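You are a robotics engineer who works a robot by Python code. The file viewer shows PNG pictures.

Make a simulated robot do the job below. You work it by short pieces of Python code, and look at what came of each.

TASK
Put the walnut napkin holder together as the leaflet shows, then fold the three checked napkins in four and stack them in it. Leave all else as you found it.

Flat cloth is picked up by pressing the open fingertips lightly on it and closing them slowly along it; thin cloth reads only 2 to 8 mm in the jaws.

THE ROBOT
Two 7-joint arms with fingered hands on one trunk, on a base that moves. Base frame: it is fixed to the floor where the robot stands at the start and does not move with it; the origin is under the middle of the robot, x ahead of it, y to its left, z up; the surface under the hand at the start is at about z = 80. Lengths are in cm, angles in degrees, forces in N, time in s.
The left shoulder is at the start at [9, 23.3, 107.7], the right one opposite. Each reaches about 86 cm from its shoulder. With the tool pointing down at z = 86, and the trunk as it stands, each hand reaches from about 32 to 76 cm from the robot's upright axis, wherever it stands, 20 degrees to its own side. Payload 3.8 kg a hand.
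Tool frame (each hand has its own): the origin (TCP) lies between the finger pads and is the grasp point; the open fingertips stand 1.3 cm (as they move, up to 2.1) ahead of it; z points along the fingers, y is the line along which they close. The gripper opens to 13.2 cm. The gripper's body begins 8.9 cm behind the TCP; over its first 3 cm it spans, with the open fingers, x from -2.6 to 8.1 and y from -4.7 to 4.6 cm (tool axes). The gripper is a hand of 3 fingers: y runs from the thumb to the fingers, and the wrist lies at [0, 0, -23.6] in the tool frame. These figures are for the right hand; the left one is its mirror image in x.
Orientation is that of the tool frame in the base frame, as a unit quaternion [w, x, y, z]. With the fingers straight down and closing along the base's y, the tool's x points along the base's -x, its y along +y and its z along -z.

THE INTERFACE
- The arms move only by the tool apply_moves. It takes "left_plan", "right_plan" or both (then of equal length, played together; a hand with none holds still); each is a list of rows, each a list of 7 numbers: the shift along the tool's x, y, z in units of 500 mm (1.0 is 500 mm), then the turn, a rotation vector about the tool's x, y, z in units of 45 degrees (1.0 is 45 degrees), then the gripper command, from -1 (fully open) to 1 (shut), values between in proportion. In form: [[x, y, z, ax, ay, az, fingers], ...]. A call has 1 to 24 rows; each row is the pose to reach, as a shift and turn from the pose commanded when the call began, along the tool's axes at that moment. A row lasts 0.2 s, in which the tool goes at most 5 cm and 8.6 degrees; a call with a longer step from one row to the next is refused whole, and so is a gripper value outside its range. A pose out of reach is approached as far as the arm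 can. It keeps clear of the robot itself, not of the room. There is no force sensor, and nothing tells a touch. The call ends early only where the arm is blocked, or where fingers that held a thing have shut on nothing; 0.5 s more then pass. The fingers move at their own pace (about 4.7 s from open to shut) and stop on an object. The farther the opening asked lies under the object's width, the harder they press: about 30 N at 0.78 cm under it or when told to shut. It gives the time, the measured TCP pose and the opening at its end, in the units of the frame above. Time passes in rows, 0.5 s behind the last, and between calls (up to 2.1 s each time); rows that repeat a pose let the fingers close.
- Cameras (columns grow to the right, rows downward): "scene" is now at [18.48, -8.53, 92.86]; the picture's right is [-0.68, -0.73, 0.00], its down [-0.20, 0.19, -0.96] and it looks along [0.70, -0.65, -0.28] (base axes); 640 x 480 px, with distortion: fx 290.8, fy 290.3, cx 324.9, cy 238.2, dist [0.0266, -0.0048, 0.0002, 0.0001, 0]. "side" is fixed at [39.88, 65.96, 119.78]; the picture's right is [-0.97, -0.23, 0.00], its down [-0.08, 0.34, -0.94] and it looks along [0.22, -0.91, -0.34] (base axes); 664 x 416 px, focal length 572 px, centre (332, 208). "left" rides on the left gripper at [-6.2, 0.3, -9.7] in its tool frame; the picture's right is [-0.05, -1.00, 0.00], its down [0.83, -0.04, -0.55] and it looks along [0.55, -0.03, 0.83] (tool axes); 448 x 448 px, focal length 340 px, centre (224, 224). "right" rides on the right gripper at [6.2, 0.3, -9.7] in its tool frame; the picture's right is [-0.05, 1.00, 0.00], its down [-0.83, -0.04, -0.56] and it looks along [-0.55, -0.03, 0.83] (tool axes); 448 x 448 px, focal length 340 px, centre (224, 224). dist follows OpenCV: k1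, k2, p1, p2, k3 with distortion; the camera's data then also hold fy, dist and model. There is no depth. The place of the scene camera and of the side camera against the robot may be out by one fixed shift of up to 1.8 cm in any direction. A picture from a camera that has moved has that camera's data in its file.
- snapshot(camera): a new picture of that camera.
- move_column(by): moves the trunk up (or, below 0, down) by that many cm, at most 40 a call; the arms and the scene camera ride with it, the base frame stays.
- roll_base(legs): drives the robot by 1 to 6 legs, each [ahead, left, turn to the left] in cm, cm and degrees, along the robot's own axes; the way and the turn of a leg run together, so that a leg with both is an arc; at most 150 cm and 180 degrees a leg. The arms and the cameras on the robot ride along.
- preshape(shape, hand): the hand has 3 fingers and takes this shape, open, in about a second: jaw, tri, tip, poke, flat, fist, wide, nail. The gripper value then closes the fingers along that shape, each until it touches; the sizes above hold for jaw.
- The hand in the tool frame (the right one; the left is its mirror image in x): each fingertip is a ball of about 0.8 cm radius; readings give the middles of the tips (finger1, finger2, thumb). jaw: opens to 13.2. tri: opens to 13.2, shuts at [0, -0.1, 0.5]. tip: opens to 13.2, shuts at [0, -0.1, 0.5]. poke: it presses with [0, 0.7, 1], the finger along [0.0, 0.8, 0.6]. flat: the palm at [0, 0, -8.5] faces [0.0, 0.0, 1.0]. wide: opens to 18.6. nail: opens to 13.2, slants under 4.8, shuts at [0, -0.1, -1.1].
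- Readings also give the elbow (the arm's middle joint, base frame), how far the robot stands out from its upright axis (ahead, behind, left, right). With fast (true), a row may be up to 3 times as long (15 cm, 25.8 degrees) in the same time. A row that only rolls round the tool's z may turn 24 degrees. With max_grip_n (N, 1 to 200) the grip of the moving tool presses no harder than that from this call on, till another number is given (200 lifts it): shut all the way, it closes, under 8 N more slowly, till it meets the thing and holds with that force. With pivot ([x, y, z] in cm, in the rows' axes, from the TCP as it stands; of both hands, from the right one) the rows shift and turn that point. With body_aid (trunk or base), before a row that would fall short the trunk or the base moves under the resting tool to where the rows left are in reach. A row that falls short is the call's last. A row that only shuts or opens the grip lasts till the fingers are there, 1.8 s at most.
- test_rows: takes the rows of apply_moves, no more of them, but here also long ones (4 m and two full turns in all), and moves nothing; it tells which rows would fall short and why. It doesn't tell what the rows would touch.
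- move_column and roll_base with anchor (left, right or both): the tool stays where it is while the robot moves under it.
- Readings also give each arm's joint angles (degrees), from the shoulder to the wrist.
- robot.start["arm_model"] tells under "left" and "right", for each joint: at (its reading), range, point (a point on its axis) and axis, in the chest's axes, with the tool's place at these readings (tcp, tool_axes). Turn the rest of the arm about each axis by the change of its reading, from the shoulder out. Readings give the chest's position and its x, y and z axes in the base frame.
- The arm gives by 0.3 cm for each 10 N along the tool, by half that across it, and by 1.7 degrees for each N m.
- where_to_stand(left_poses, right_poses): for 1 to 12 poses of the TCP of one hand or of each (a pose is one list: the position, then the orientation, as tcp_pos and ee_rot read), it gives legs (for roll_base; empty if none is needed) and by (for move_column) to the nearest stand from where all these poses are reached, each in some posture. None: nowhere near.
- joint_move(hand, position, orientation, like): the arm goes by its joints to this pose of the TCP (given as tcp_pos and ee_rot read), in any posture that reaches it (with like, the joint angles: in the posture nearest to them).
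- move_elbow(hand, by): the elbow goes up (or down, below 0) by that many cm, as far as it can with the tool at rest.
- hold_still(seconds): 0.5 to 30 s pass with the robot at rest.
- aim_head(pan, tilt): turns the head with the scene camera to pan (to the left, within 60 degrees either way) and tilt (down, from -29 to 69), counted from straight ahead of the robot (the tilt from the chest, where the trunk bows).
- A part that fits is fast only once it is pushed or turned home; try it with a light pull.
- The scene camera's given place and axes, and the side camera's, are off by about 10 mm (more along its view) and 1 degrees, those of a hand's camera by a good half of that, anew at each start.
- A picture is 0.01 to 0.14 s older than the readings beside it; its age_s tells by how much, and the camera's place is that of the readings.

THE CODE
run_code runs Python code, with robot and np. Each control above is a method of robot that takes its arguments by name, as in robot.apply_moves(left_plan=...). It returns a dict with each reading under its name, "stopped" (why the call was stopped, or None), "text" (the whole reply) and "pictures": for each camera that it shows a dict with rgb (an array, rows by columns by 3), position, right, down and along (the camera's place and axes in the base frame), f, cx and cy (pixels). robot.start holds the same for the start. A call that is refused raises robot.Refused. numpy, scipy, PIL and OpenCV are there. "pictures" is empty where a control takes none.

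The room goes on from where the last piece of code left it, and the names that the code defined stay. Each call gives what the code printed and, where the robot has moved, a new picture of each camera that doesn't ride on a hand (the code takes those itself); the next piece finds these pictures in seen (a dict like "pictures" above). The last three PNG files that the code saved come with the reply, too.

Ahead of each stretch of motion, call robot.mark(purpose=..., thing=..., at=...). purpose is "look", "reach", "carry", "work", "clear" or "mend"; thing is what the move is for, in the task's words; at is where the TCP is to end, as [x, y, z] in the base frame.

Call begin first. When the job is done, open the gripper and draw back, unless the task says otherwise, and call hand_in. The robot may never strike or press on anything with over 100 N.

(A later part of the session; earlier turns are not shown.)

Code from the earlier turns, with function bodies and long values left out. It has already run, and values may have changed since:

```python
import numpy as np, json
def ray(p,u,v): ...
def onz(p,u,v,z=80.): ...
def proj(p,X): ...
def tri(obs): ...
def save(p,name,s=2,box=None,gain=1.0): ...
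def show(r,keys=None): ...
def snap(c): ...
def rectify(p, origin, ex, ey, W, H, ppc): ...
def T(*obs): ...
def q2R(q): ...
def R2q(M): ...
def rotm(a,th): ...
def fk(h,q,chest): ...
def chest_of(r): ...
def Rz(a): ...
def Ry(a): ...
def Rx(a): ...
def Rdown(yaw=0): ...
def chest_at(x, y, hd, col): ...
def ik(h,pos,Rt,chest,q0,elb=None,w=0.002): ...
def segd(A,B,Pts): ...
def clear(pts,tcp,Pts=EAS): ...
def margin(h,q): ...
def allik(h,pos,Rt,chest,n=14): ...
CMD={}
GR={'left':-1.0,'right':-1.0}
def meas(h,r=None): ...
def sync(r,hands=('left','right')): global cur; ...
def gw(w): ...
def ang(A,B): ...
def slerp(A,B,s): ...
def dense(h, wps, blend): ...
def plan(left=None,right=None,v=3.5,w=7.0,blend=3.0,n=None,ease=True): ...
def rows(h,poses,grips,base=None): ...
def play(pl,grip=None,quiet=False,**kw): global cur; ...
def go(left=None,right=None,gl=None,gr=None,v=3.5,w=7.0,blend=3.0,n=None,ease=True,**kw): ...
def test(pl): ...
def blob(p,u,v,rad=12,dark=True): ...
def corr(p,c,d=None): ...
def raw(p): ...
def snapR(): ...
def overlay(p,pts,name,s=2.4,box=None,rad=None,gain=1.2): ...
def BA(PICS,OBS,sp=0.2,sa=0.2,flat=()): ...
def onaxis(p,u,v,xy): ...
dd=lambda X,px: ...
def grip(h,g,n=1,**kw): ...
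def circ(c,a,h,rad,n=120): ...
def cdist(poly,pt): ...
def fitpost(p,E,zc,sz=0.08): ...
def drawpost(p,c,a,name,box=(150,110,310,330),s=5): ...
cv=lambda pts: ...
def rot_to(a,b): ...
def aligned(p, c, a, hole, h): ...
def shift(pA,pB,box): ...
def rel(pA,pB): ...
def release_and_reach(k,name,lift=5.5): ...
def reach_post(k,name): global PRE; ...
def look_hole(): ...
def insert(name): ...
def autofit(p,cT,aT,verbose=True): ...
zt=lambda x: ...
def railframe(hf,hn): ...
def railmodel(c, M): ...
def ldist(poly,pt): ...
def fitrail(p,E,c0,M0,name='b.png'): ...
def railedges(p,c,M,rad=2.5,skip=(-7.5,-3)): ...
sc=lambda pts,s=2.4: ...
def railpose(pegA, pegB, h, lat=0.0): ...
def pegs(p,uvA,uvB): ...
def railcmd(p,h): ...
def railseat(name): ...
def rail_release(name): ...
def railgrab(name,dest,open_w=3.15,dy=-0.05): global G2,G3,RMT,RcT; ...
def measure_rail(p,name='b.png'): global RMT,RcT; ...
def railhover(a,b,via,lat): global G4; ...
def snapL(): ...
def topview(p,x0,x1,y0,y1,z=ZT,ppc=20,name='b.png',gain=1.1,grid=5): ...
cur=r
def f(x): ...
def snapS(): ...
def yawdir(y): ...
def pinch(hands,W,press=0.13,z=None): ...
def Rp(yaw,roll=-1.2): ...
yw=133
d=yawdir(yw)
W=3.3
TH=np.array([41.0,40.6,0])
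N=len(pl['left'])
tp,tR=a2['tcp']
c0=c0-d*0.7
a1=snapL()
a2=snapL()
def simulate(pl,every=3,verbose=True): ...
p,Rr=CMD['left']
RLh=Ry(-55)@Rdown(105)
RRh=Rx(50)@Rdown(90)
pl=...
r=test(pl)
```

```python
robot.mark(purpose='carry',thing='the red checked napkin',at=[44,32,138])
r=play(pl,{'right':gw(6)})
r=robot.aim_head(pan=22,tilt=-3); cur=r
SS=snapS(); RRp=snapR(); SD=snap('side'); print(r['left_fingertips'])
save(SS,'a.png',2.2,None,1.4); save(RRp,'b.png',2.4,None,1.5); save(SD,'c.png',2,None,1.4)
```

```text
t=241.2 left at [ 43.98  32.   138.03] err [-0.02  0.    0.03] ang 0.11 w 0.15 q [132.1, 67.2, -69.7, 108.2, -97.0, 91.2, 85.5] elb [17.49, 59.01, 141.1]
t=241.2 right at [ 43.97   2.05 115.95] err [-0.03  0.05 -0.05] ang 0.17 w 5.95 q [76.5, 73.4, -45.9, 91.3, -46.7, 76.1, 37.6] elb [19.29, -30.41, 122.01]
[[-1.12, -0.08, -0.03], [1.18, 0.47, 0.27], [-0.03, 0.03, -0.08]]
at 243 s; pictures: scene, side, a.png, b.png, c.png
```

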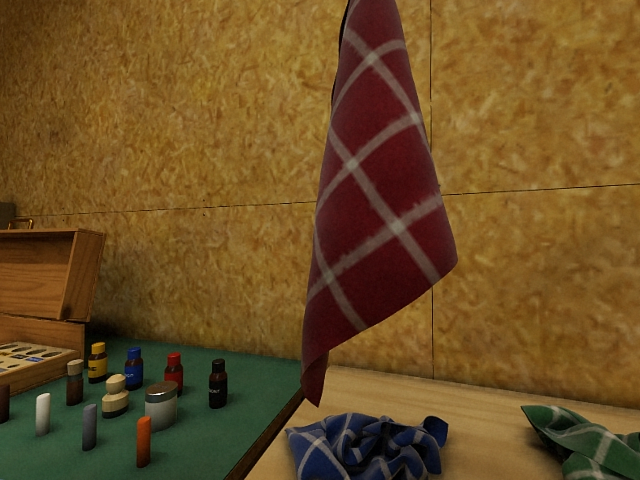

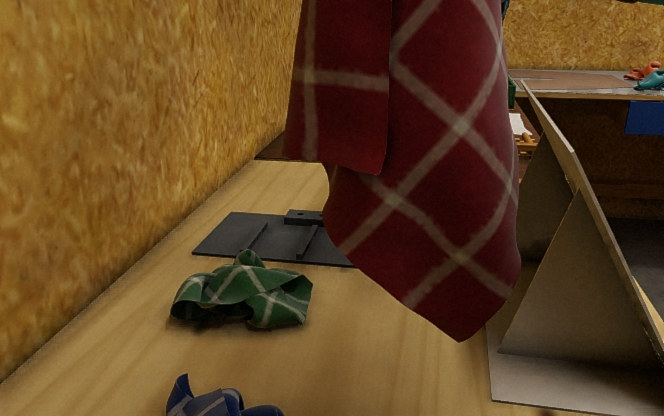

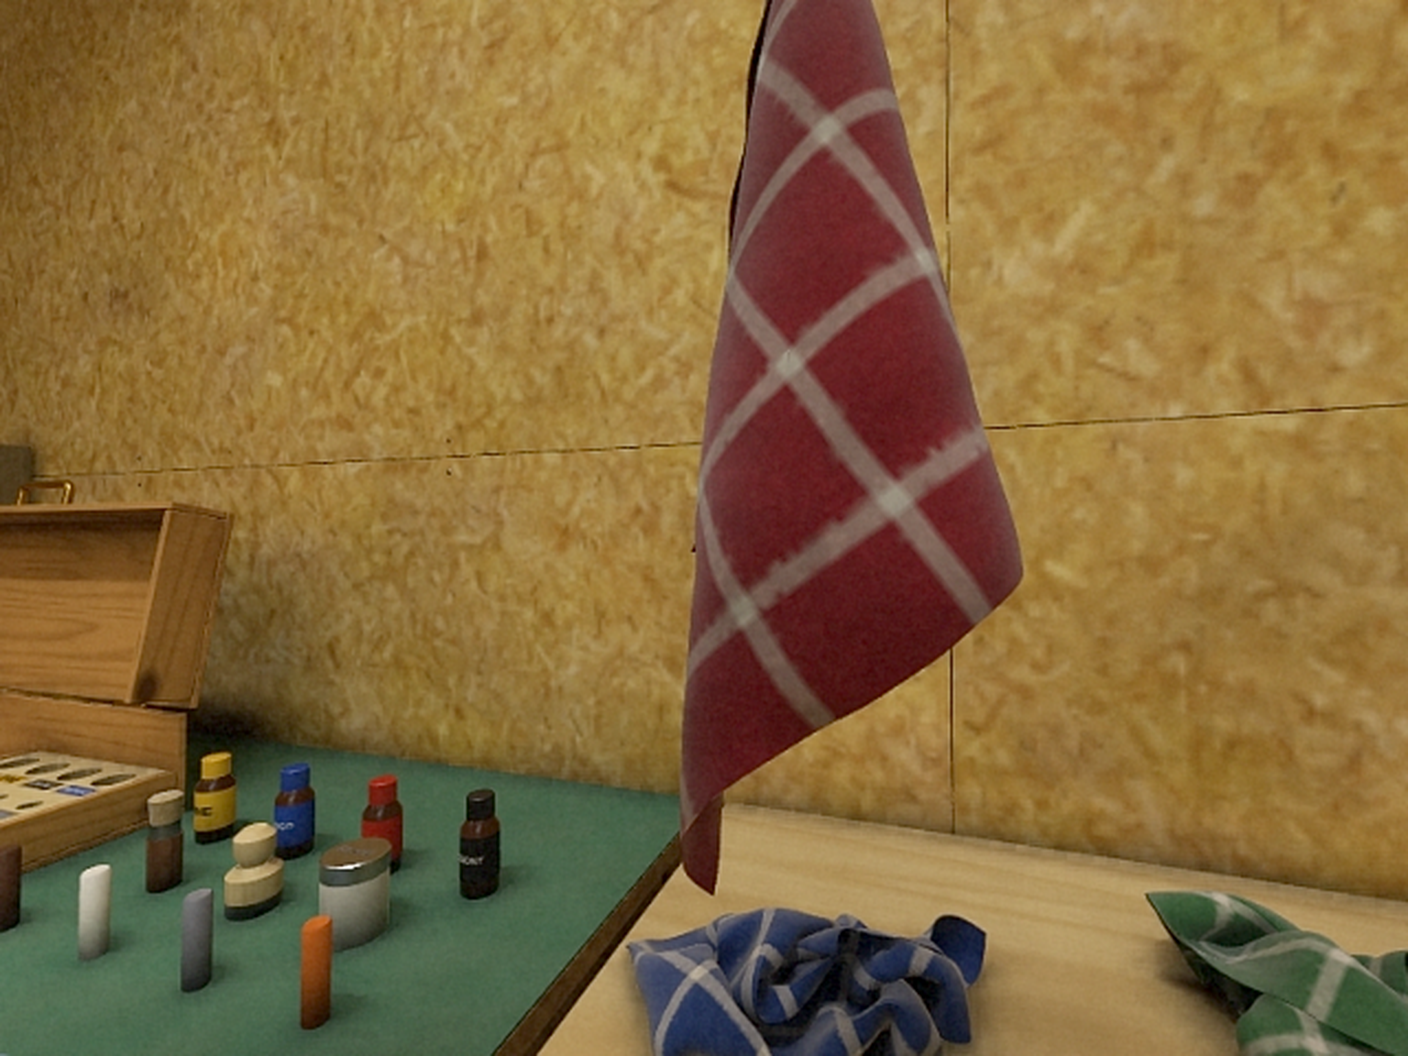

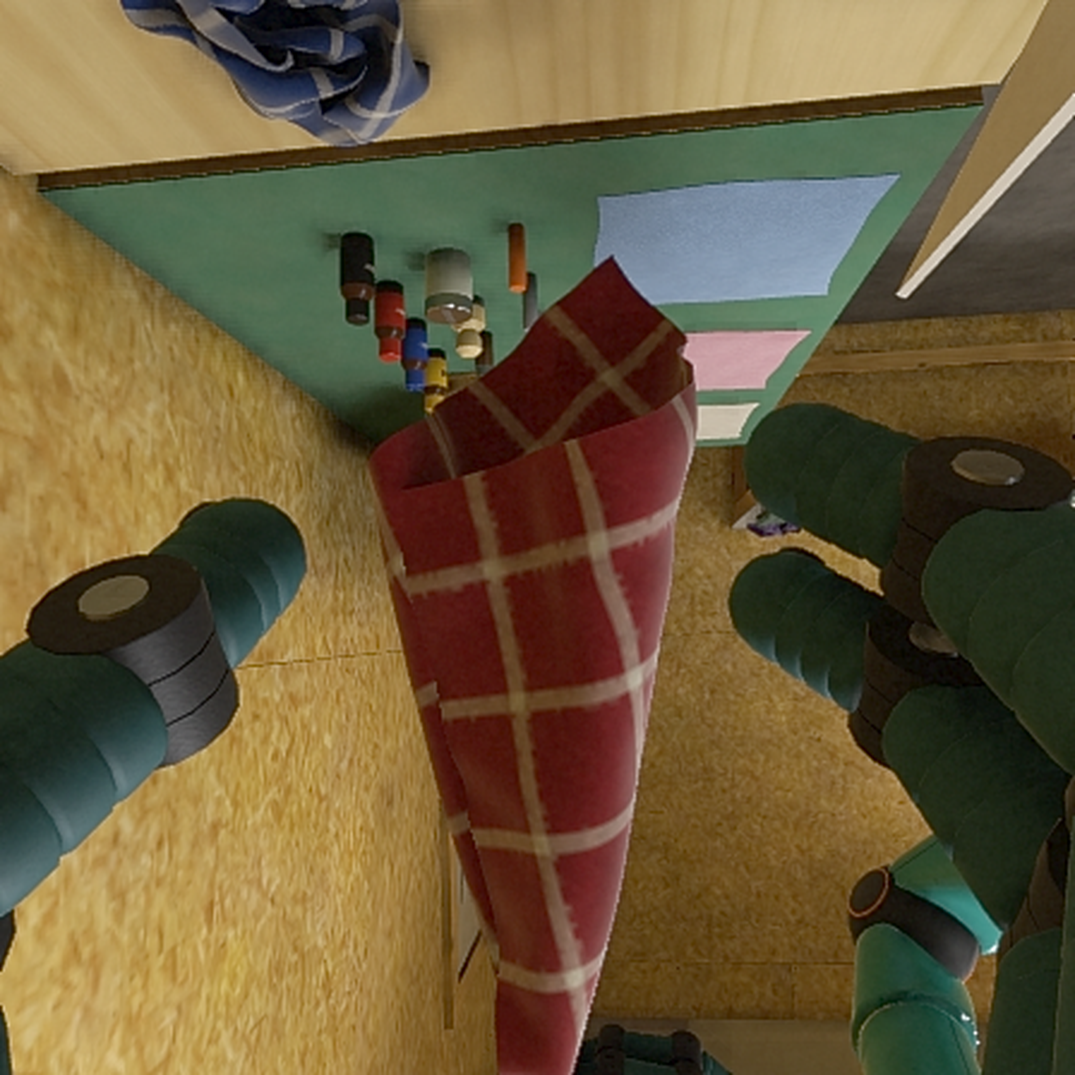

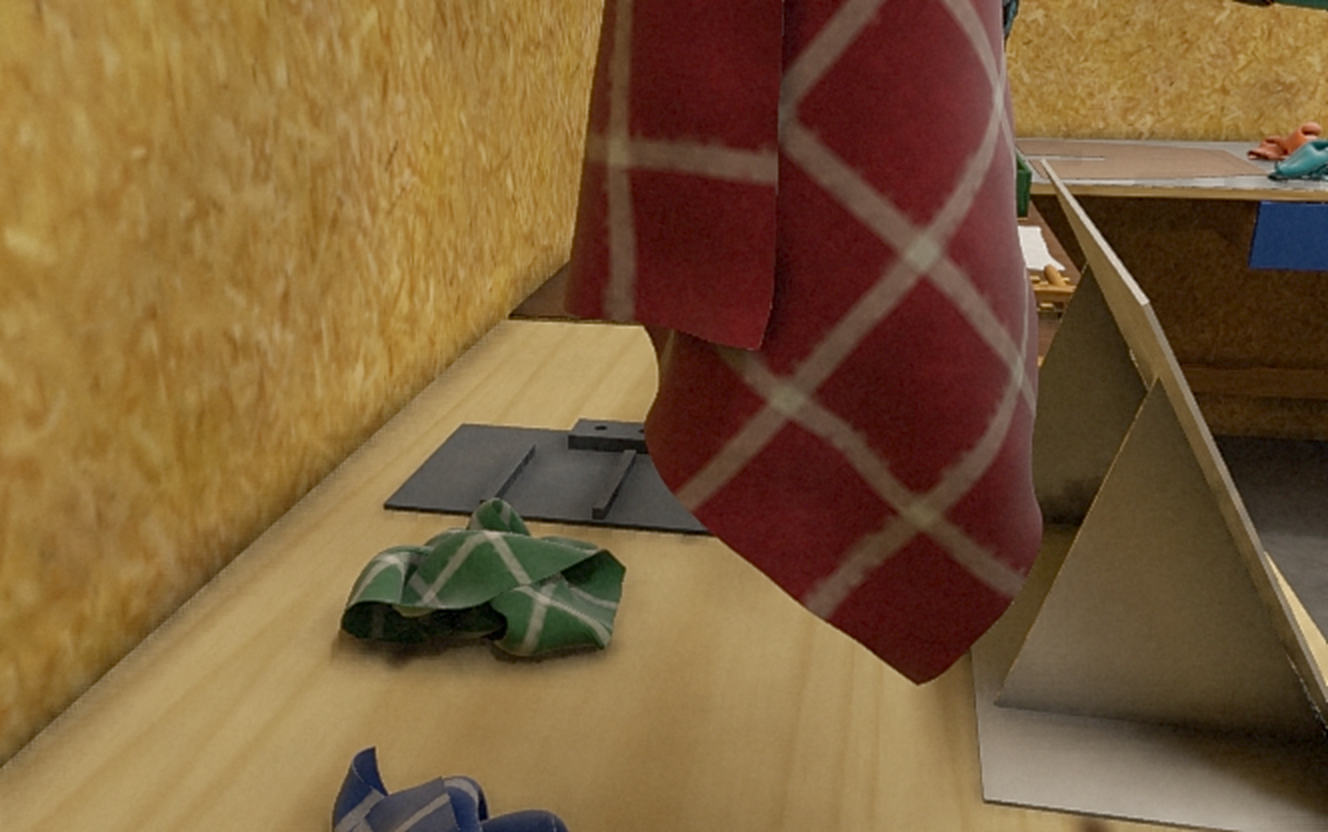

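```python
print('tip',T((SS,714,895,2.2),(RRp,611,257,2.4)),T((SS,714,895,2.2),(SD,921,685,2)))
print('other corner',T((SS,694,550,2.2),(SD,760,349,2)))
for y in (24,26,28): o,dd_=ray(RRp,402/2.4,488/2.4); X=o+dd_*(y-o[1])/dd_[1]; print(X,np.linalg.norm(X-meas('left')[0]))
RL2=Rz(-88)@Ry(-68)@Rdown(100); RR2=Rx(78)@Rdown(90)
pl=plan(left=[((42,28,147),RL2)],right=[((41,2,119),RR2)],v=2,w=5)
simulate(pl); r=test(pl)
```

```text
tip (array([40.41, 32.14, 97.45]), [0.11, 0.11]) (array([39.23, 31.8 , 98.14]), [0.16, 0.16])
other corner (array([ 44.47,  34.77, 110.  ]), [0.29, 0.29])
[ 50.01  24.   110.85] 28.91641118060861
[ 50.4   26.   110.48] 28.863910546222876
[ 50.8   28.   110.12] 28.959941222883792
left end q [109.  60. -40.  64. -40.  85. -22.] elbow [ 23.  59. 134.] wrist [ 41.  50. 156.] min clear [43.1 47.9 37.2] margin 26 ik err 0.0
right end q [ 55.  76. -31.  97. -24.  64.  22.] elbow [ 15. -34. 117.] wrist [ 41. -21. 124.] min clear [20.1 13.8 15.2] margin 39 ik err 0.01
every row is in reach
left fingertips at the last pose, as now bent (base frame): [[43.2, 28.1, 146.9], [40.8, 27.8, 146.6], [42.0, 28.1, 147.0]]
right fingertips at the last pose, as now bent (base frame): [[37.2, 2.2, 117.7], [37.2, 2.7, 120.1], [44.9, 2.4, 118.9]]
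at 243 s; pictures: scene, side
```

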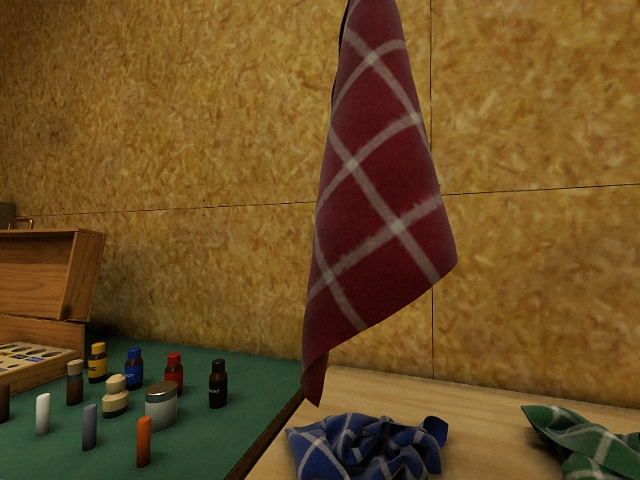

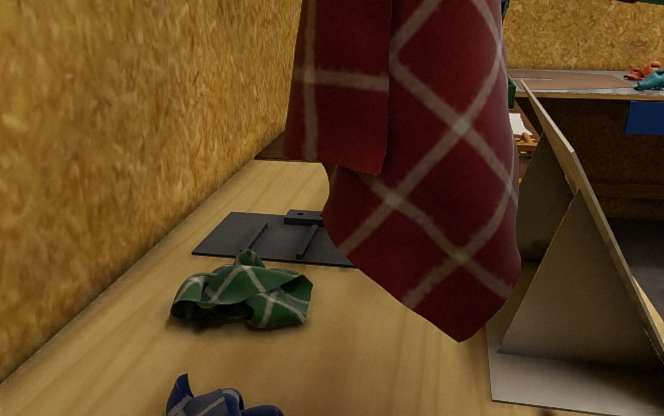

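```python
robot.mark(purpose='carry',thing='the red checked napkin',at=[42,28,147])
r=play(pl,{'right':gw(4.5)})
r=robot.aim_head(pan=14,tilt=-18); cur=r
SS=snapS(); RRp=snapR(); SD=snap('side'); print(r['left_fingertips'])
save(SS,'a.png',2.2,None,1.5); save(RRp,'b.png',2.4,None,1.6)
```

```text
t=247.7 left at [ 42.01  27.92 146.98] err [ 0.01 -0.08 -0.02] ang 0.12 w 0.0 q [110.1, 60.4, -40.3, 64.3, -40.1, 84.9, -21.8] elb [23.59, 58.81, 133.51]
t=247.7 right at [ 40.98   2.   119.01] err [-0.02  0.    0.01] ang 0.21 w 4.47 q [54.7, 76.7, -30.5, 98.0, -24.2, 63.7, 22.7] elb [14.81, -33.61, 116.7]
[[-1.18, 0.73, 0.51], [1.12, 0.58, 0.49], [0.02, -0.65, 0.13]]
at 249 s; pictures: scene, side, a.png, b.png
```

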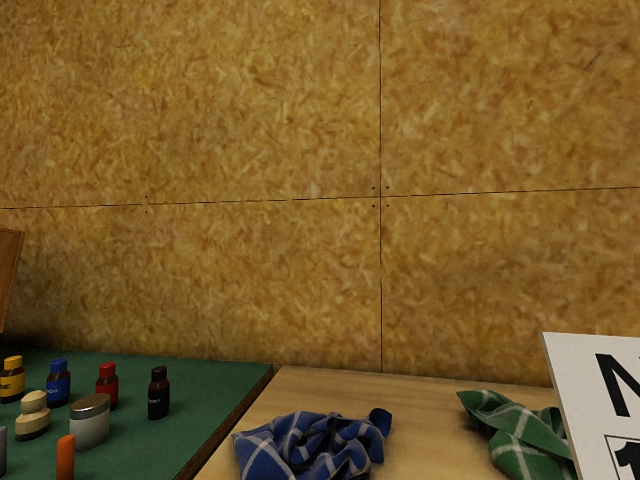

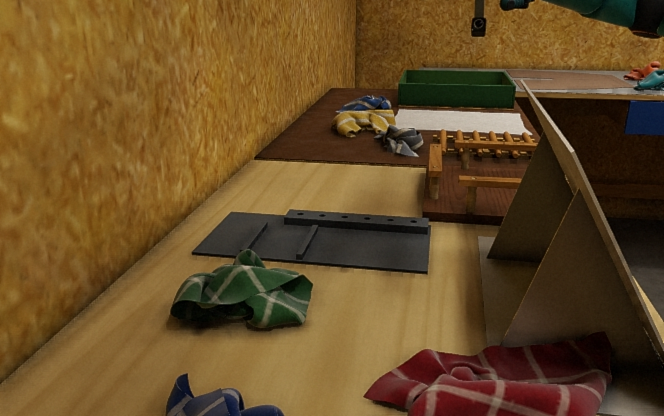

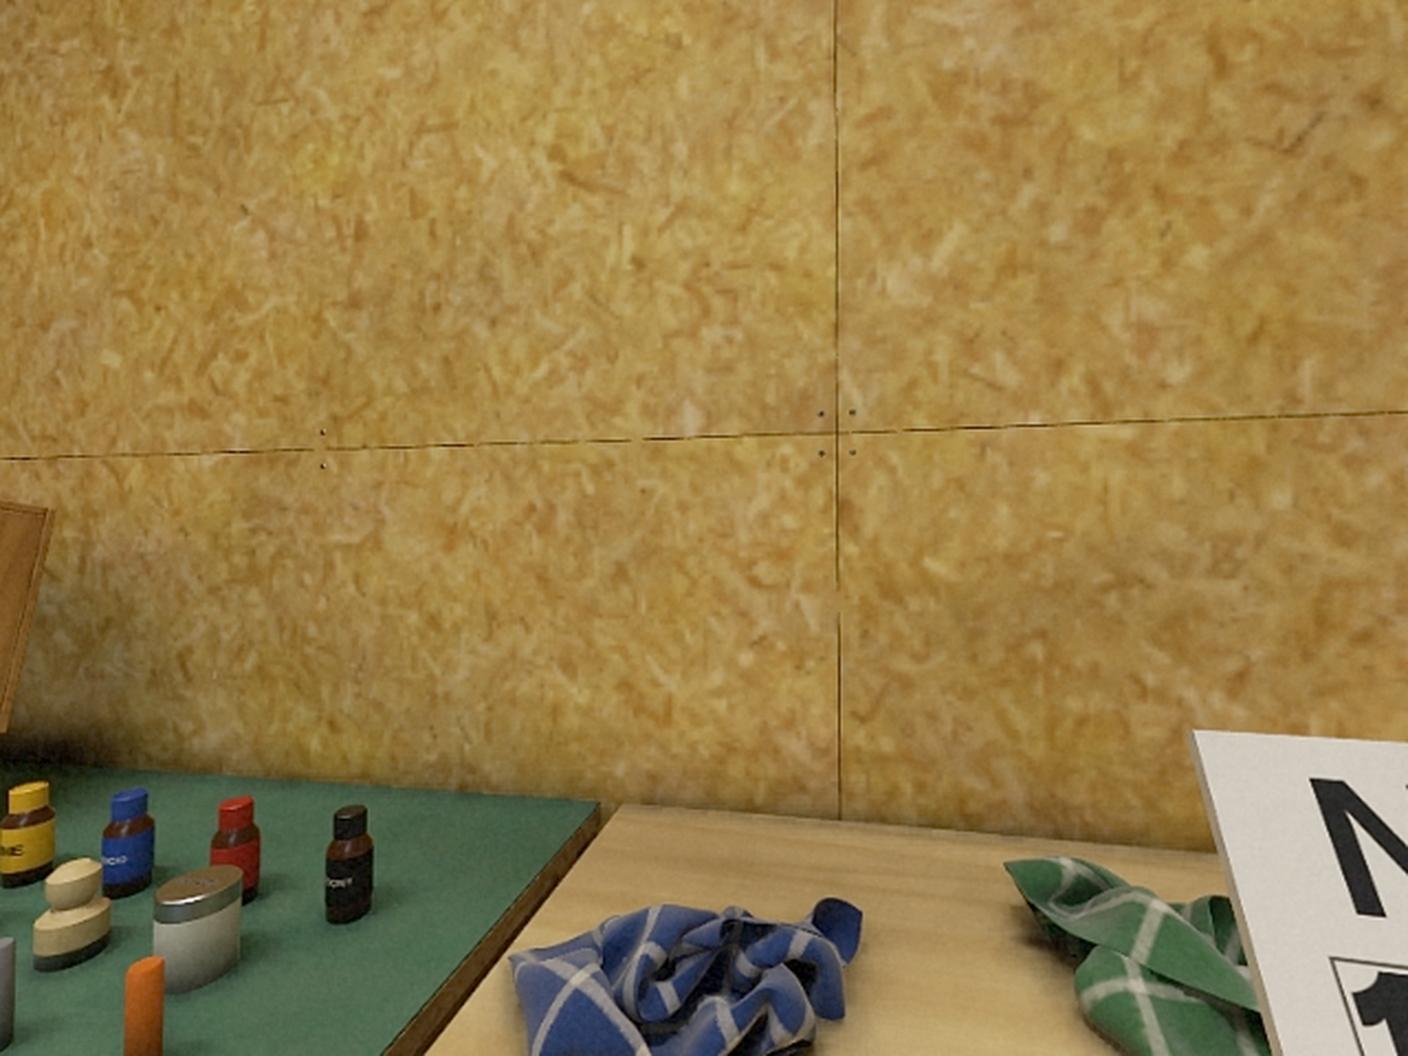

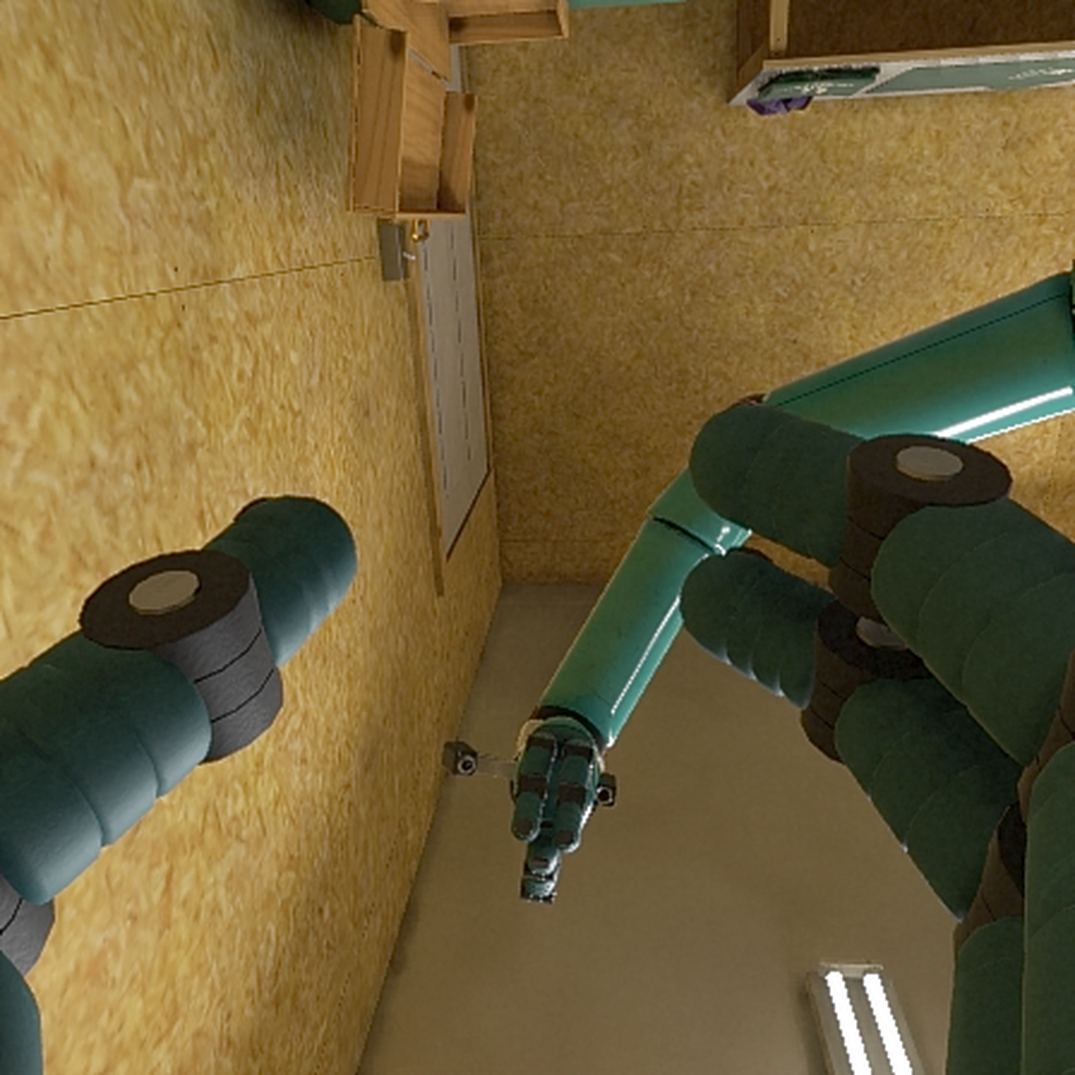

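```python
robot.mark(purpose='mend',thing='the red checked napkin',at=[42,42,108])
r=robot.preshape(shape='tip',hand='left'); cur=r; GR['left']=-1; print(r['left_fingertips'],r['left_gripper_width'])
pl=plan(left=[((42,44,108),Rdown(90))],right=[((46,6,112),Rdown(90))],v=3.5,w=7.5)
simulate(pl)
r=play(pl,{'left':gw(7)}); print(r['left_fingertips'])
r=robot.aim_head(pan=10,tilt=36); cur=r
SS=snapS(); NL=snapL(); NR=snapR()
save(SS,'a.png',2,None,1.4); save(NL,'b.png',2.4,None,1.1); save(NR,'c.png',2.4,None,1.3)
```

```text
[[-1.16, 7.23, 0.53], [1.22, 7.06, 0.73], [-0.06, -7.31, 0.52]] 12.35
left end q [101.  73. -77. 100. -73.  93.  49.] elbow [ 21.  65. 129.] wrist [ 42.  44. 132.] min clear [43.  38.9 28.7] margin 22 ik err 0.0
right end q [105.  50. -70.  83. -76. 101.  58.] elbow [ 28. -17. 129.] wrist [ 46.   6. 136.] min clear [19.9 14.4 14.8] margin 14 ik err 0.0
t=253.5 left at [ 42.06  44.   107.97] err [ 0.06  0.   -0.03] ang 0.14 w 6.92 q [100.3, 72.4, -75.9, 99.7, -73.5, 93.5, 49.2] elb [20.62, 64.59, 128.99]
t=253.5 right at [ 45.94   6.02 112.01] err [-0.06  0.02  0.01] ang 0.18 w 4.47 q [104.4, 50.2, -68.9, 83.3, -76.3, 101.4, 58.0] elb [28.0, -17.0, 129.0]
[[-1.14, 4.17, 0.49], [1.26, 4.26, 0.48], [0.06, -4.38, 0.45]]
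at 255 s; pictures: scene, side, a.png, b.png, c.png
```

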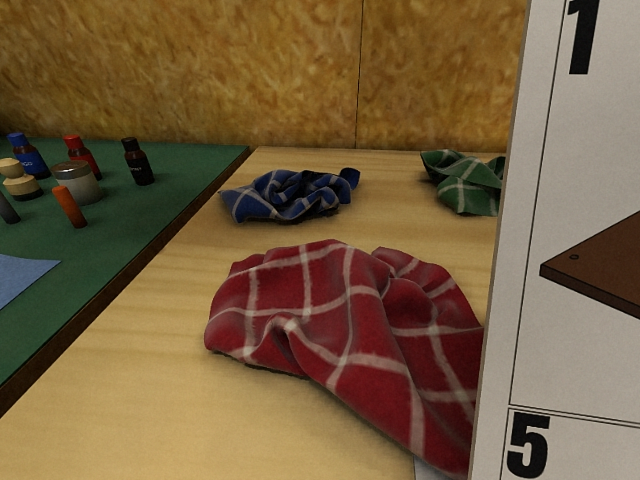

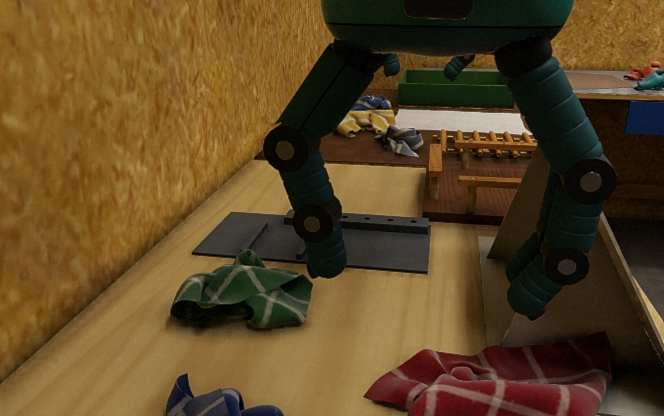

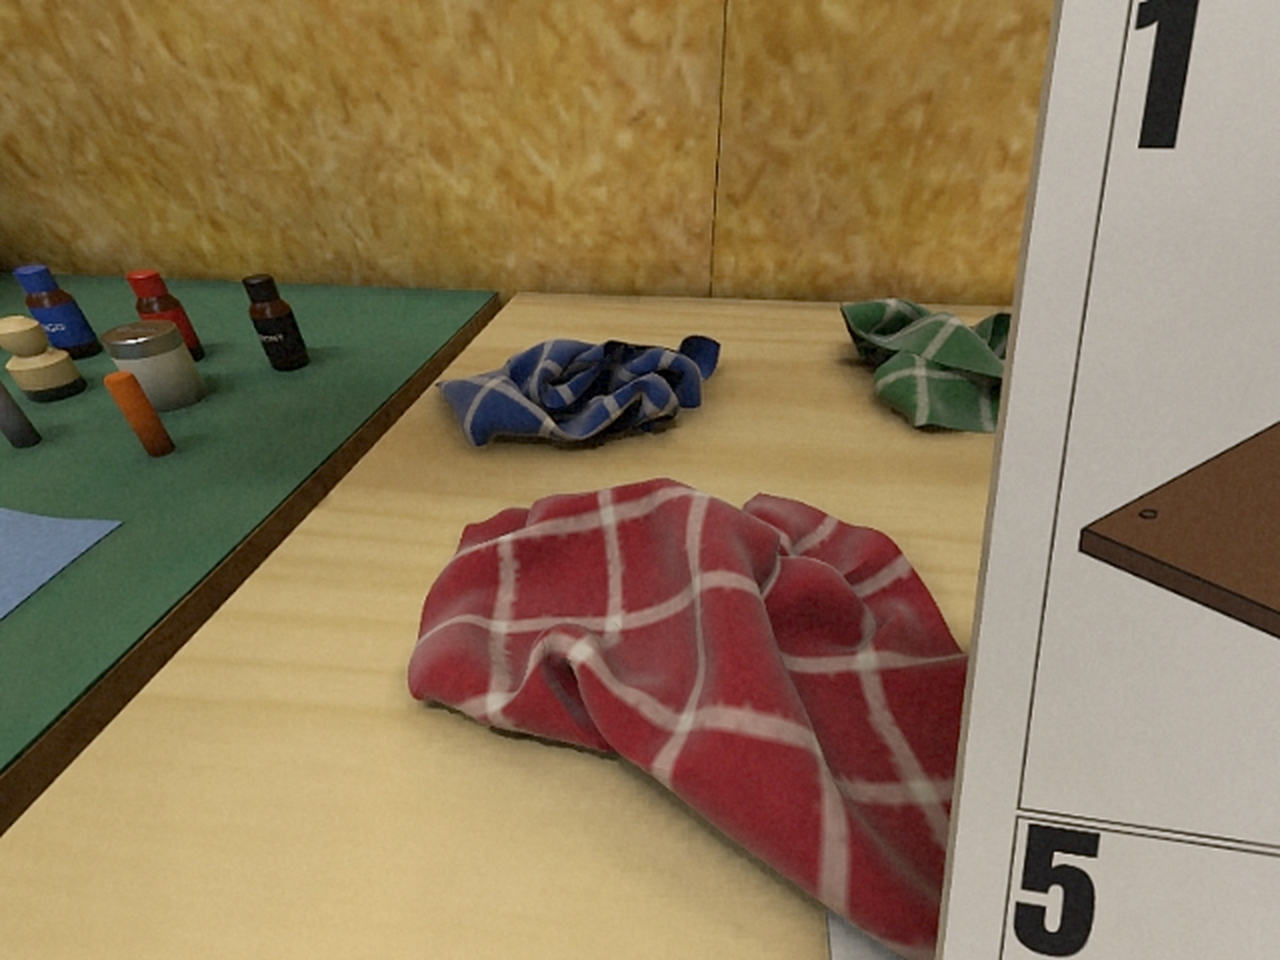

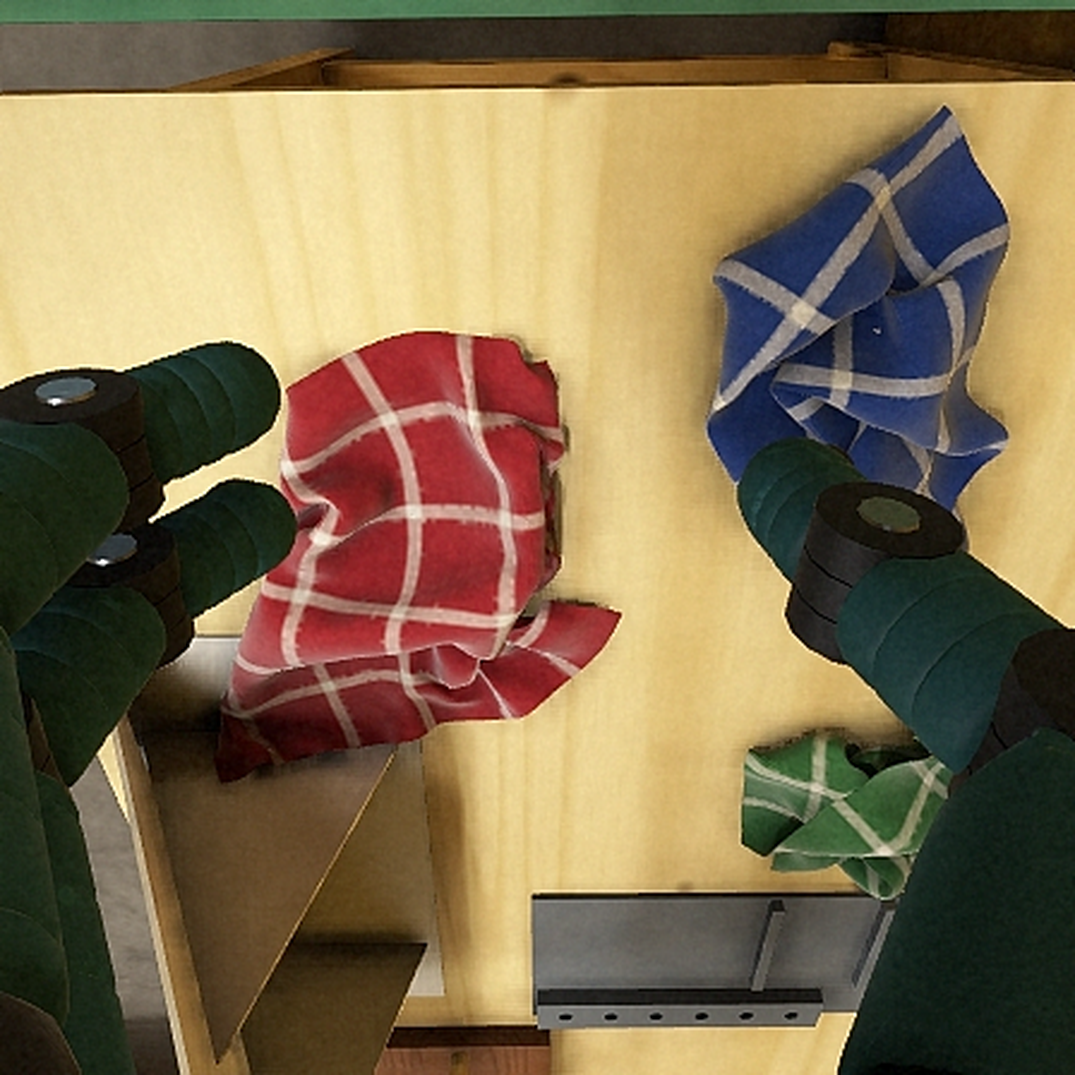

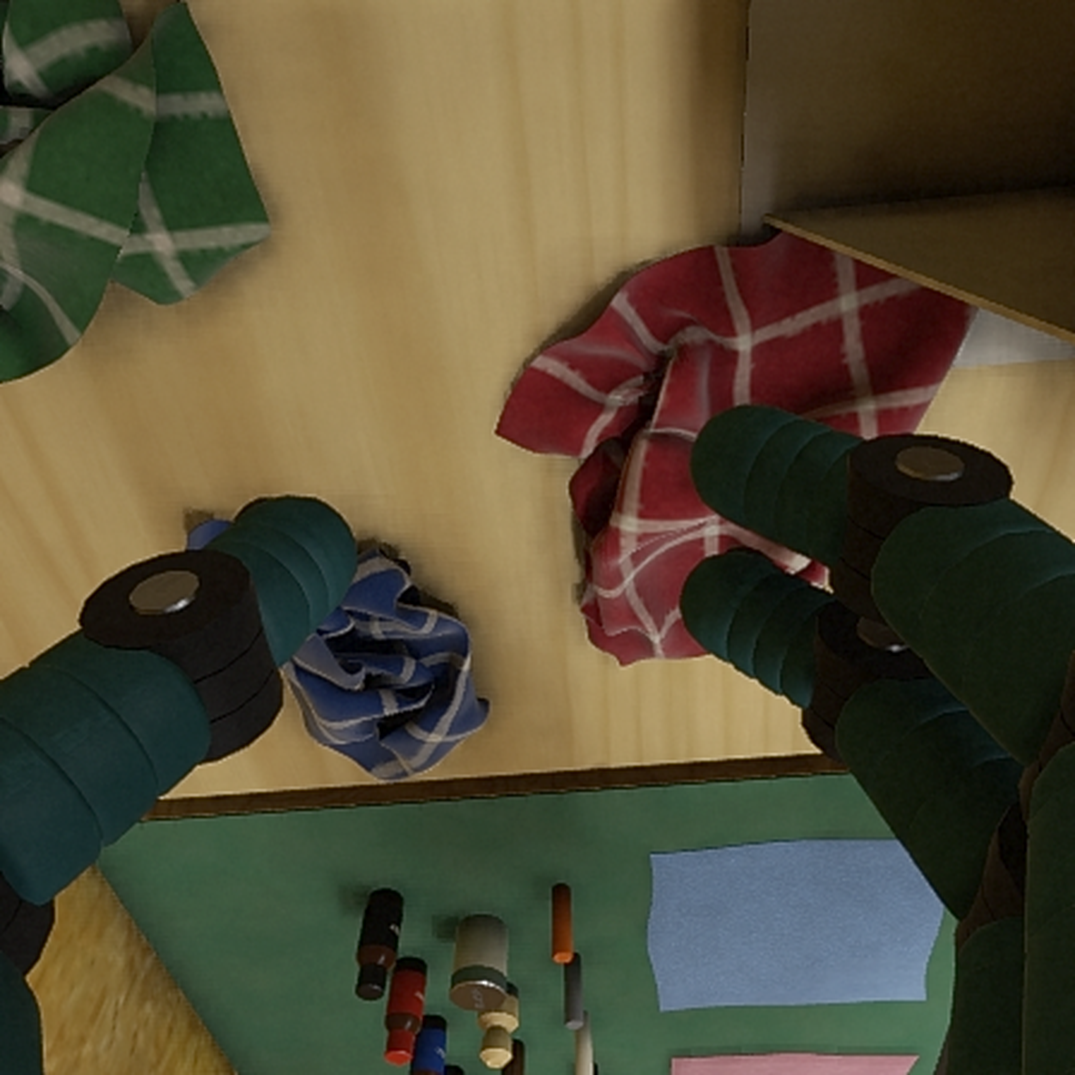

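```python
print(T((NL,621,612,2.4),(NR,496,433,2.4)),T((NL,220,782,2.4),(snap('side'),605,332,1)),T((NL,520,717,2.4),(NR,618,293,2.4)))
topview(NR,24,56,4,42,80.3,26,'c.png',1.4,2)
K=T((NL,621,612,2.4),(NR,496,433,2.4))[0]*[1,1,0]
yw=112; d=yawdir(yw); W=4.6; c0=K+d*(1.3+(W+1.7)/2)
robot.mark(purpose='reach',thing='the red checked napkin',at=[c0[0],c0[1],81.2])
pl=plan(left=[(c0+[0,4,94],Rp(yw)),(c0+[0,0,86],Rp(yw))],right=[((47,-5,112),Rdown(90))],v=3)
simulate(pl); r=play(pl,{'left':gw(W)})
def showtips(p,c,yw,W,name='a.png',z=80.1):
    d=yawdir(yw); x=np.array([d[1],-d[0],0]); c=np.r_[c[:2],z]; h=(W+1.7)/2
    overlay(p,[c-d*h,c+d*h+1.2*x,c+d*h-1.2*x],name,2.4,None,0.8,1.3)
a2=snapL(); showtips(a2,c0,yw,W)
```

```text
(array([48.95, 19.54, 80.13]), [0.13, 0.13]) (array([25.91, 13.25, 88.99]), [0.77, 0.77]) (array([42.77, 11.65, 81.44]), [0.3, 0.3])
left end q [ 92.  25. -87.  74. -87.  75.  89.] elbow [ 31.  43. 117.] wrist [ 45.  18. 110.] min clear [29.5 14.2 14.5] margin 23 ik err 0.0
right end q [100.  63. -68.  84. -77. 103.  45.] elbow [ 25. -23. 128.] wrist [ 47.  -5. 136.] min clear [21.5 21.7 15.7] margin 12 ik err 0.01
t=258.0 left at [44.83 17.92 85.96] err [ 0.01  0.05 -0.04] ang 0.22 w 4.65 q [91.9, 25.2, -87.2, 74.4, -87.8, 74.8, 89.2] elb [31.4, 43.5, 117.3]
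t=258.0 right at [ 46.95  -4.96 111.96] err [-0.05  0.04 -0.04] ang 0.27 w 4.47 q [100.0, 62.8, -67.6, 84.1, -77.2, 102.7, 45.5] elb [24.59, -23.5, 128.3]
at 258 s; pictures: scene, side, c.png, a.png
```

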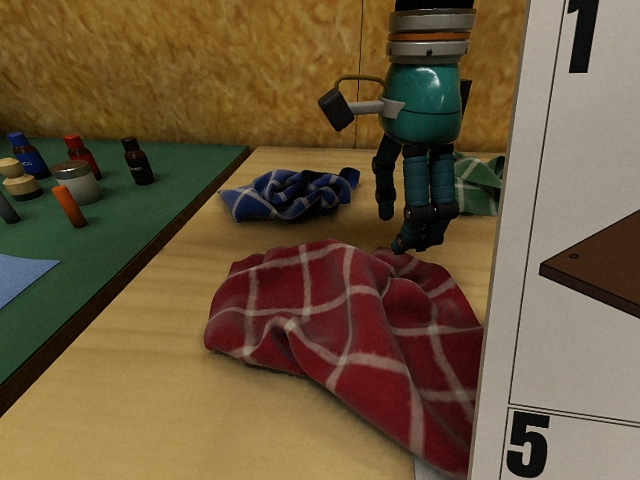

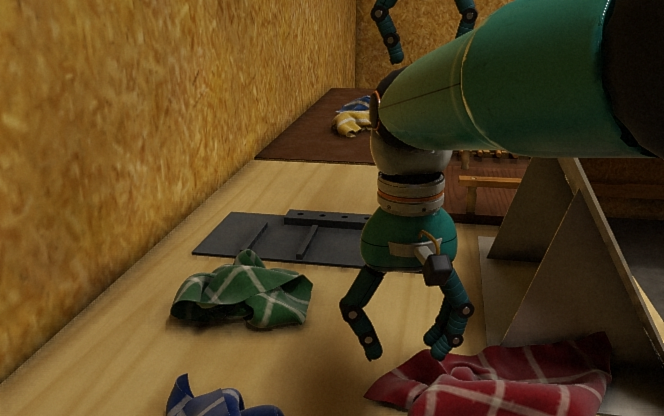

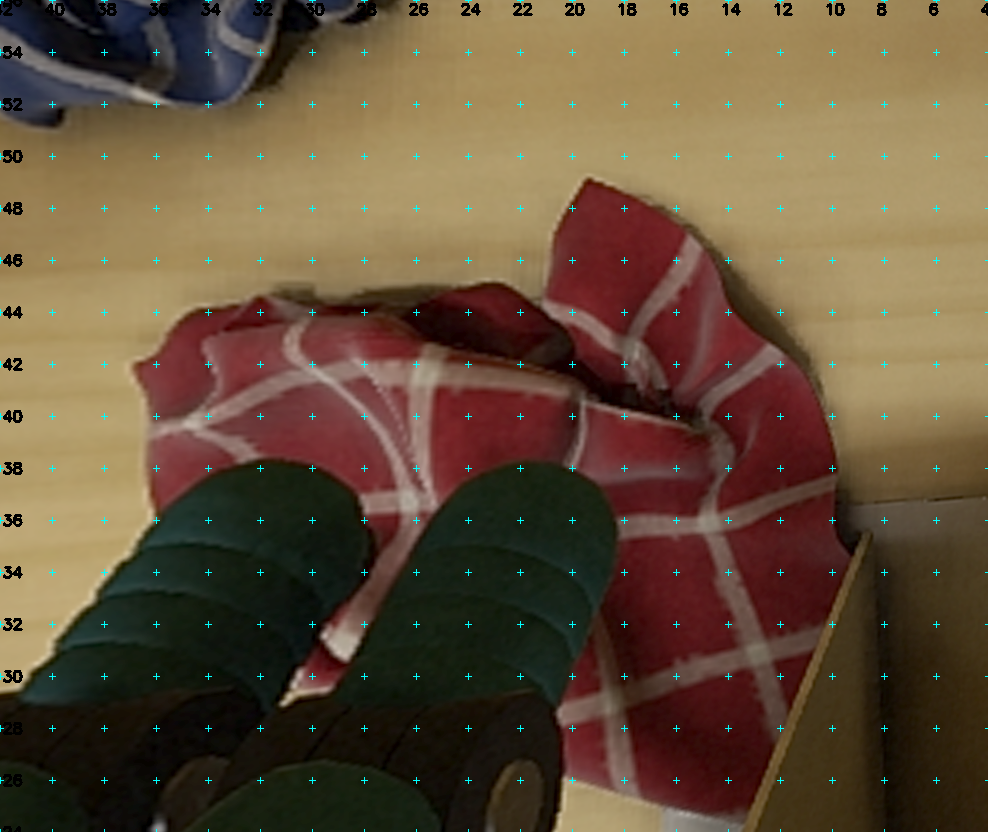

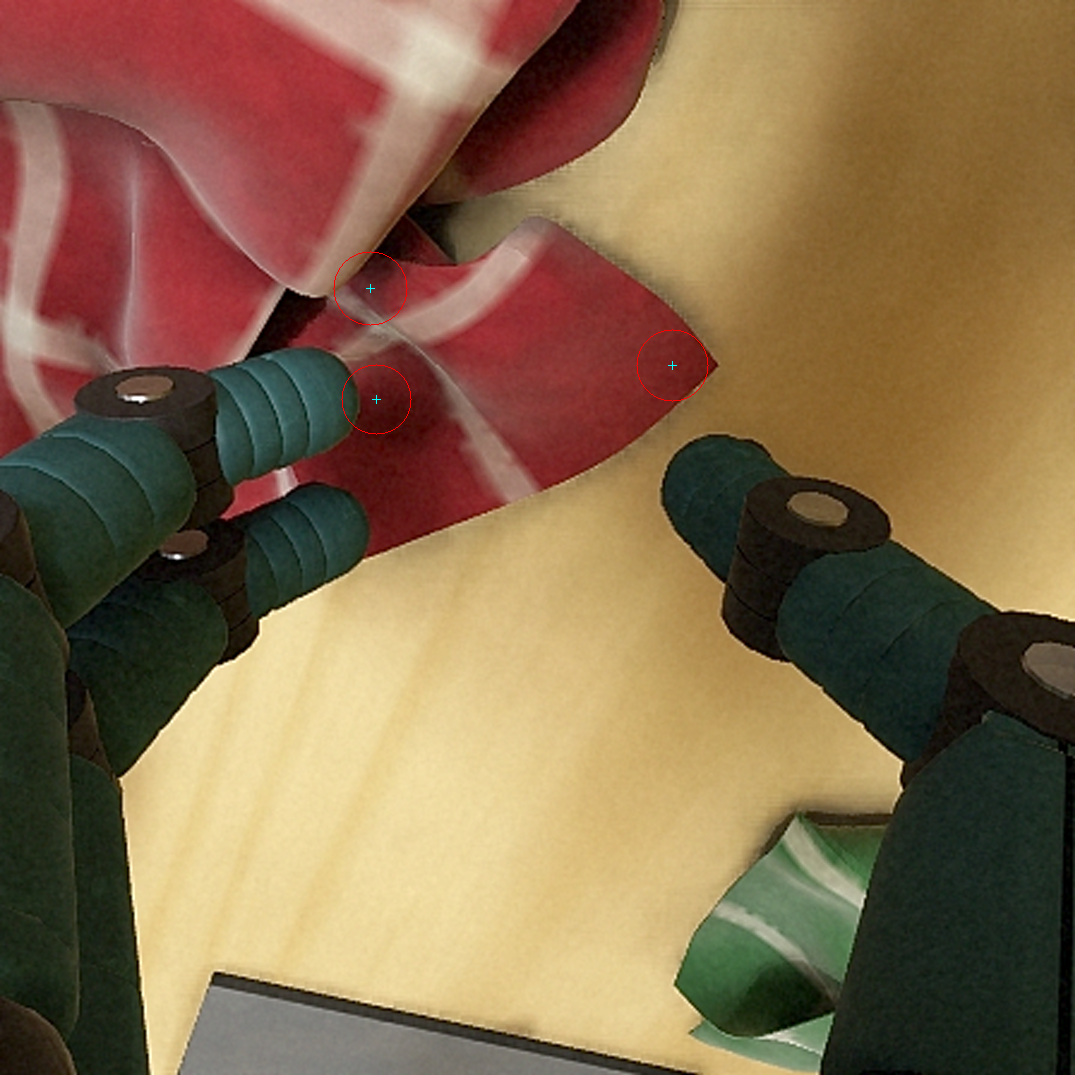

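```python
pL=snapL(); pS=snapS(); pC=snap('scene')
save(pL,'L.png',2); save(pS,'S.png',2); save(pC,'C.png',2)
print(meas('left'),meas('right'))
print(cur['text'])
```

```text
(array([44.83, 17.92, 85.96]), array([[ 0.38, -0.93, -0.02],
       [-0.93, -0.38, -0.01],
       [ 0.  ,  0.02, -1.  ]])) (array([ 46.95,  -4.96, 111.96]), array([[-0., -1.,  0.],
       [-1.,  0.,  0.],
       [-0., -0., -1.]]))
t: 258.0
left_tcp_pos: [44.83, 17.92, 85.96]
left_ee_rot: [0.008, 0.83, -0.558, -0.005]
left_gripper_width: 4.65
left_shape: tip
left_fingertips: [[-1.21, 3.12, 0.48], [1.26, 3.03, 0.56], [0.05, -3.2, 0.45]]
left_joint angles: [91.9, 25.2, -87.2, 74.4, -87.8, 74.8, 89.2]
left_elbow: [31.4, 43.5, 117.3]
right_tcp_pos: [46.95, -4.96, 111.96]
right_ee_rot: [0.002, -0.707, 0.708, -0.001]
right_gripper_width: 4.47
right_shape: jaw
right_fingertips: [[1.23, 3.08, 0.56], [-1.24, 3.01, 0.57], [0.0, -3.19, 0.39]]
right_joint angles: [100.0, 62.8, -67.6, 84.1, -77.2, 102.7, 45.5]
right_elbow: [24.59, -23.5, 128.3]
left joints allow a turn about the tool's z of: [260.0, -80.0]
right joints allow a turn about the tool's z of: [130.0, -210.0]
trunk travel left (down, up): [-48.0, 0.1]
robot x, y, heading: [-3.42, 18.82, -0.2]
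stands out: [57.0, 28.0, 32.0, 49.0]
chest position: [-5.04, 18.53, 118.28]
chest axes: [[0.9921, 0.0039, -0.1257], [-0.004, 1.0, 0.0001], [0.1257, 0.0004, 0.9921]]
head pan, tilt: [10.0, 36.1]
at 258 s; pictures: L.png, S.png, C.png
```

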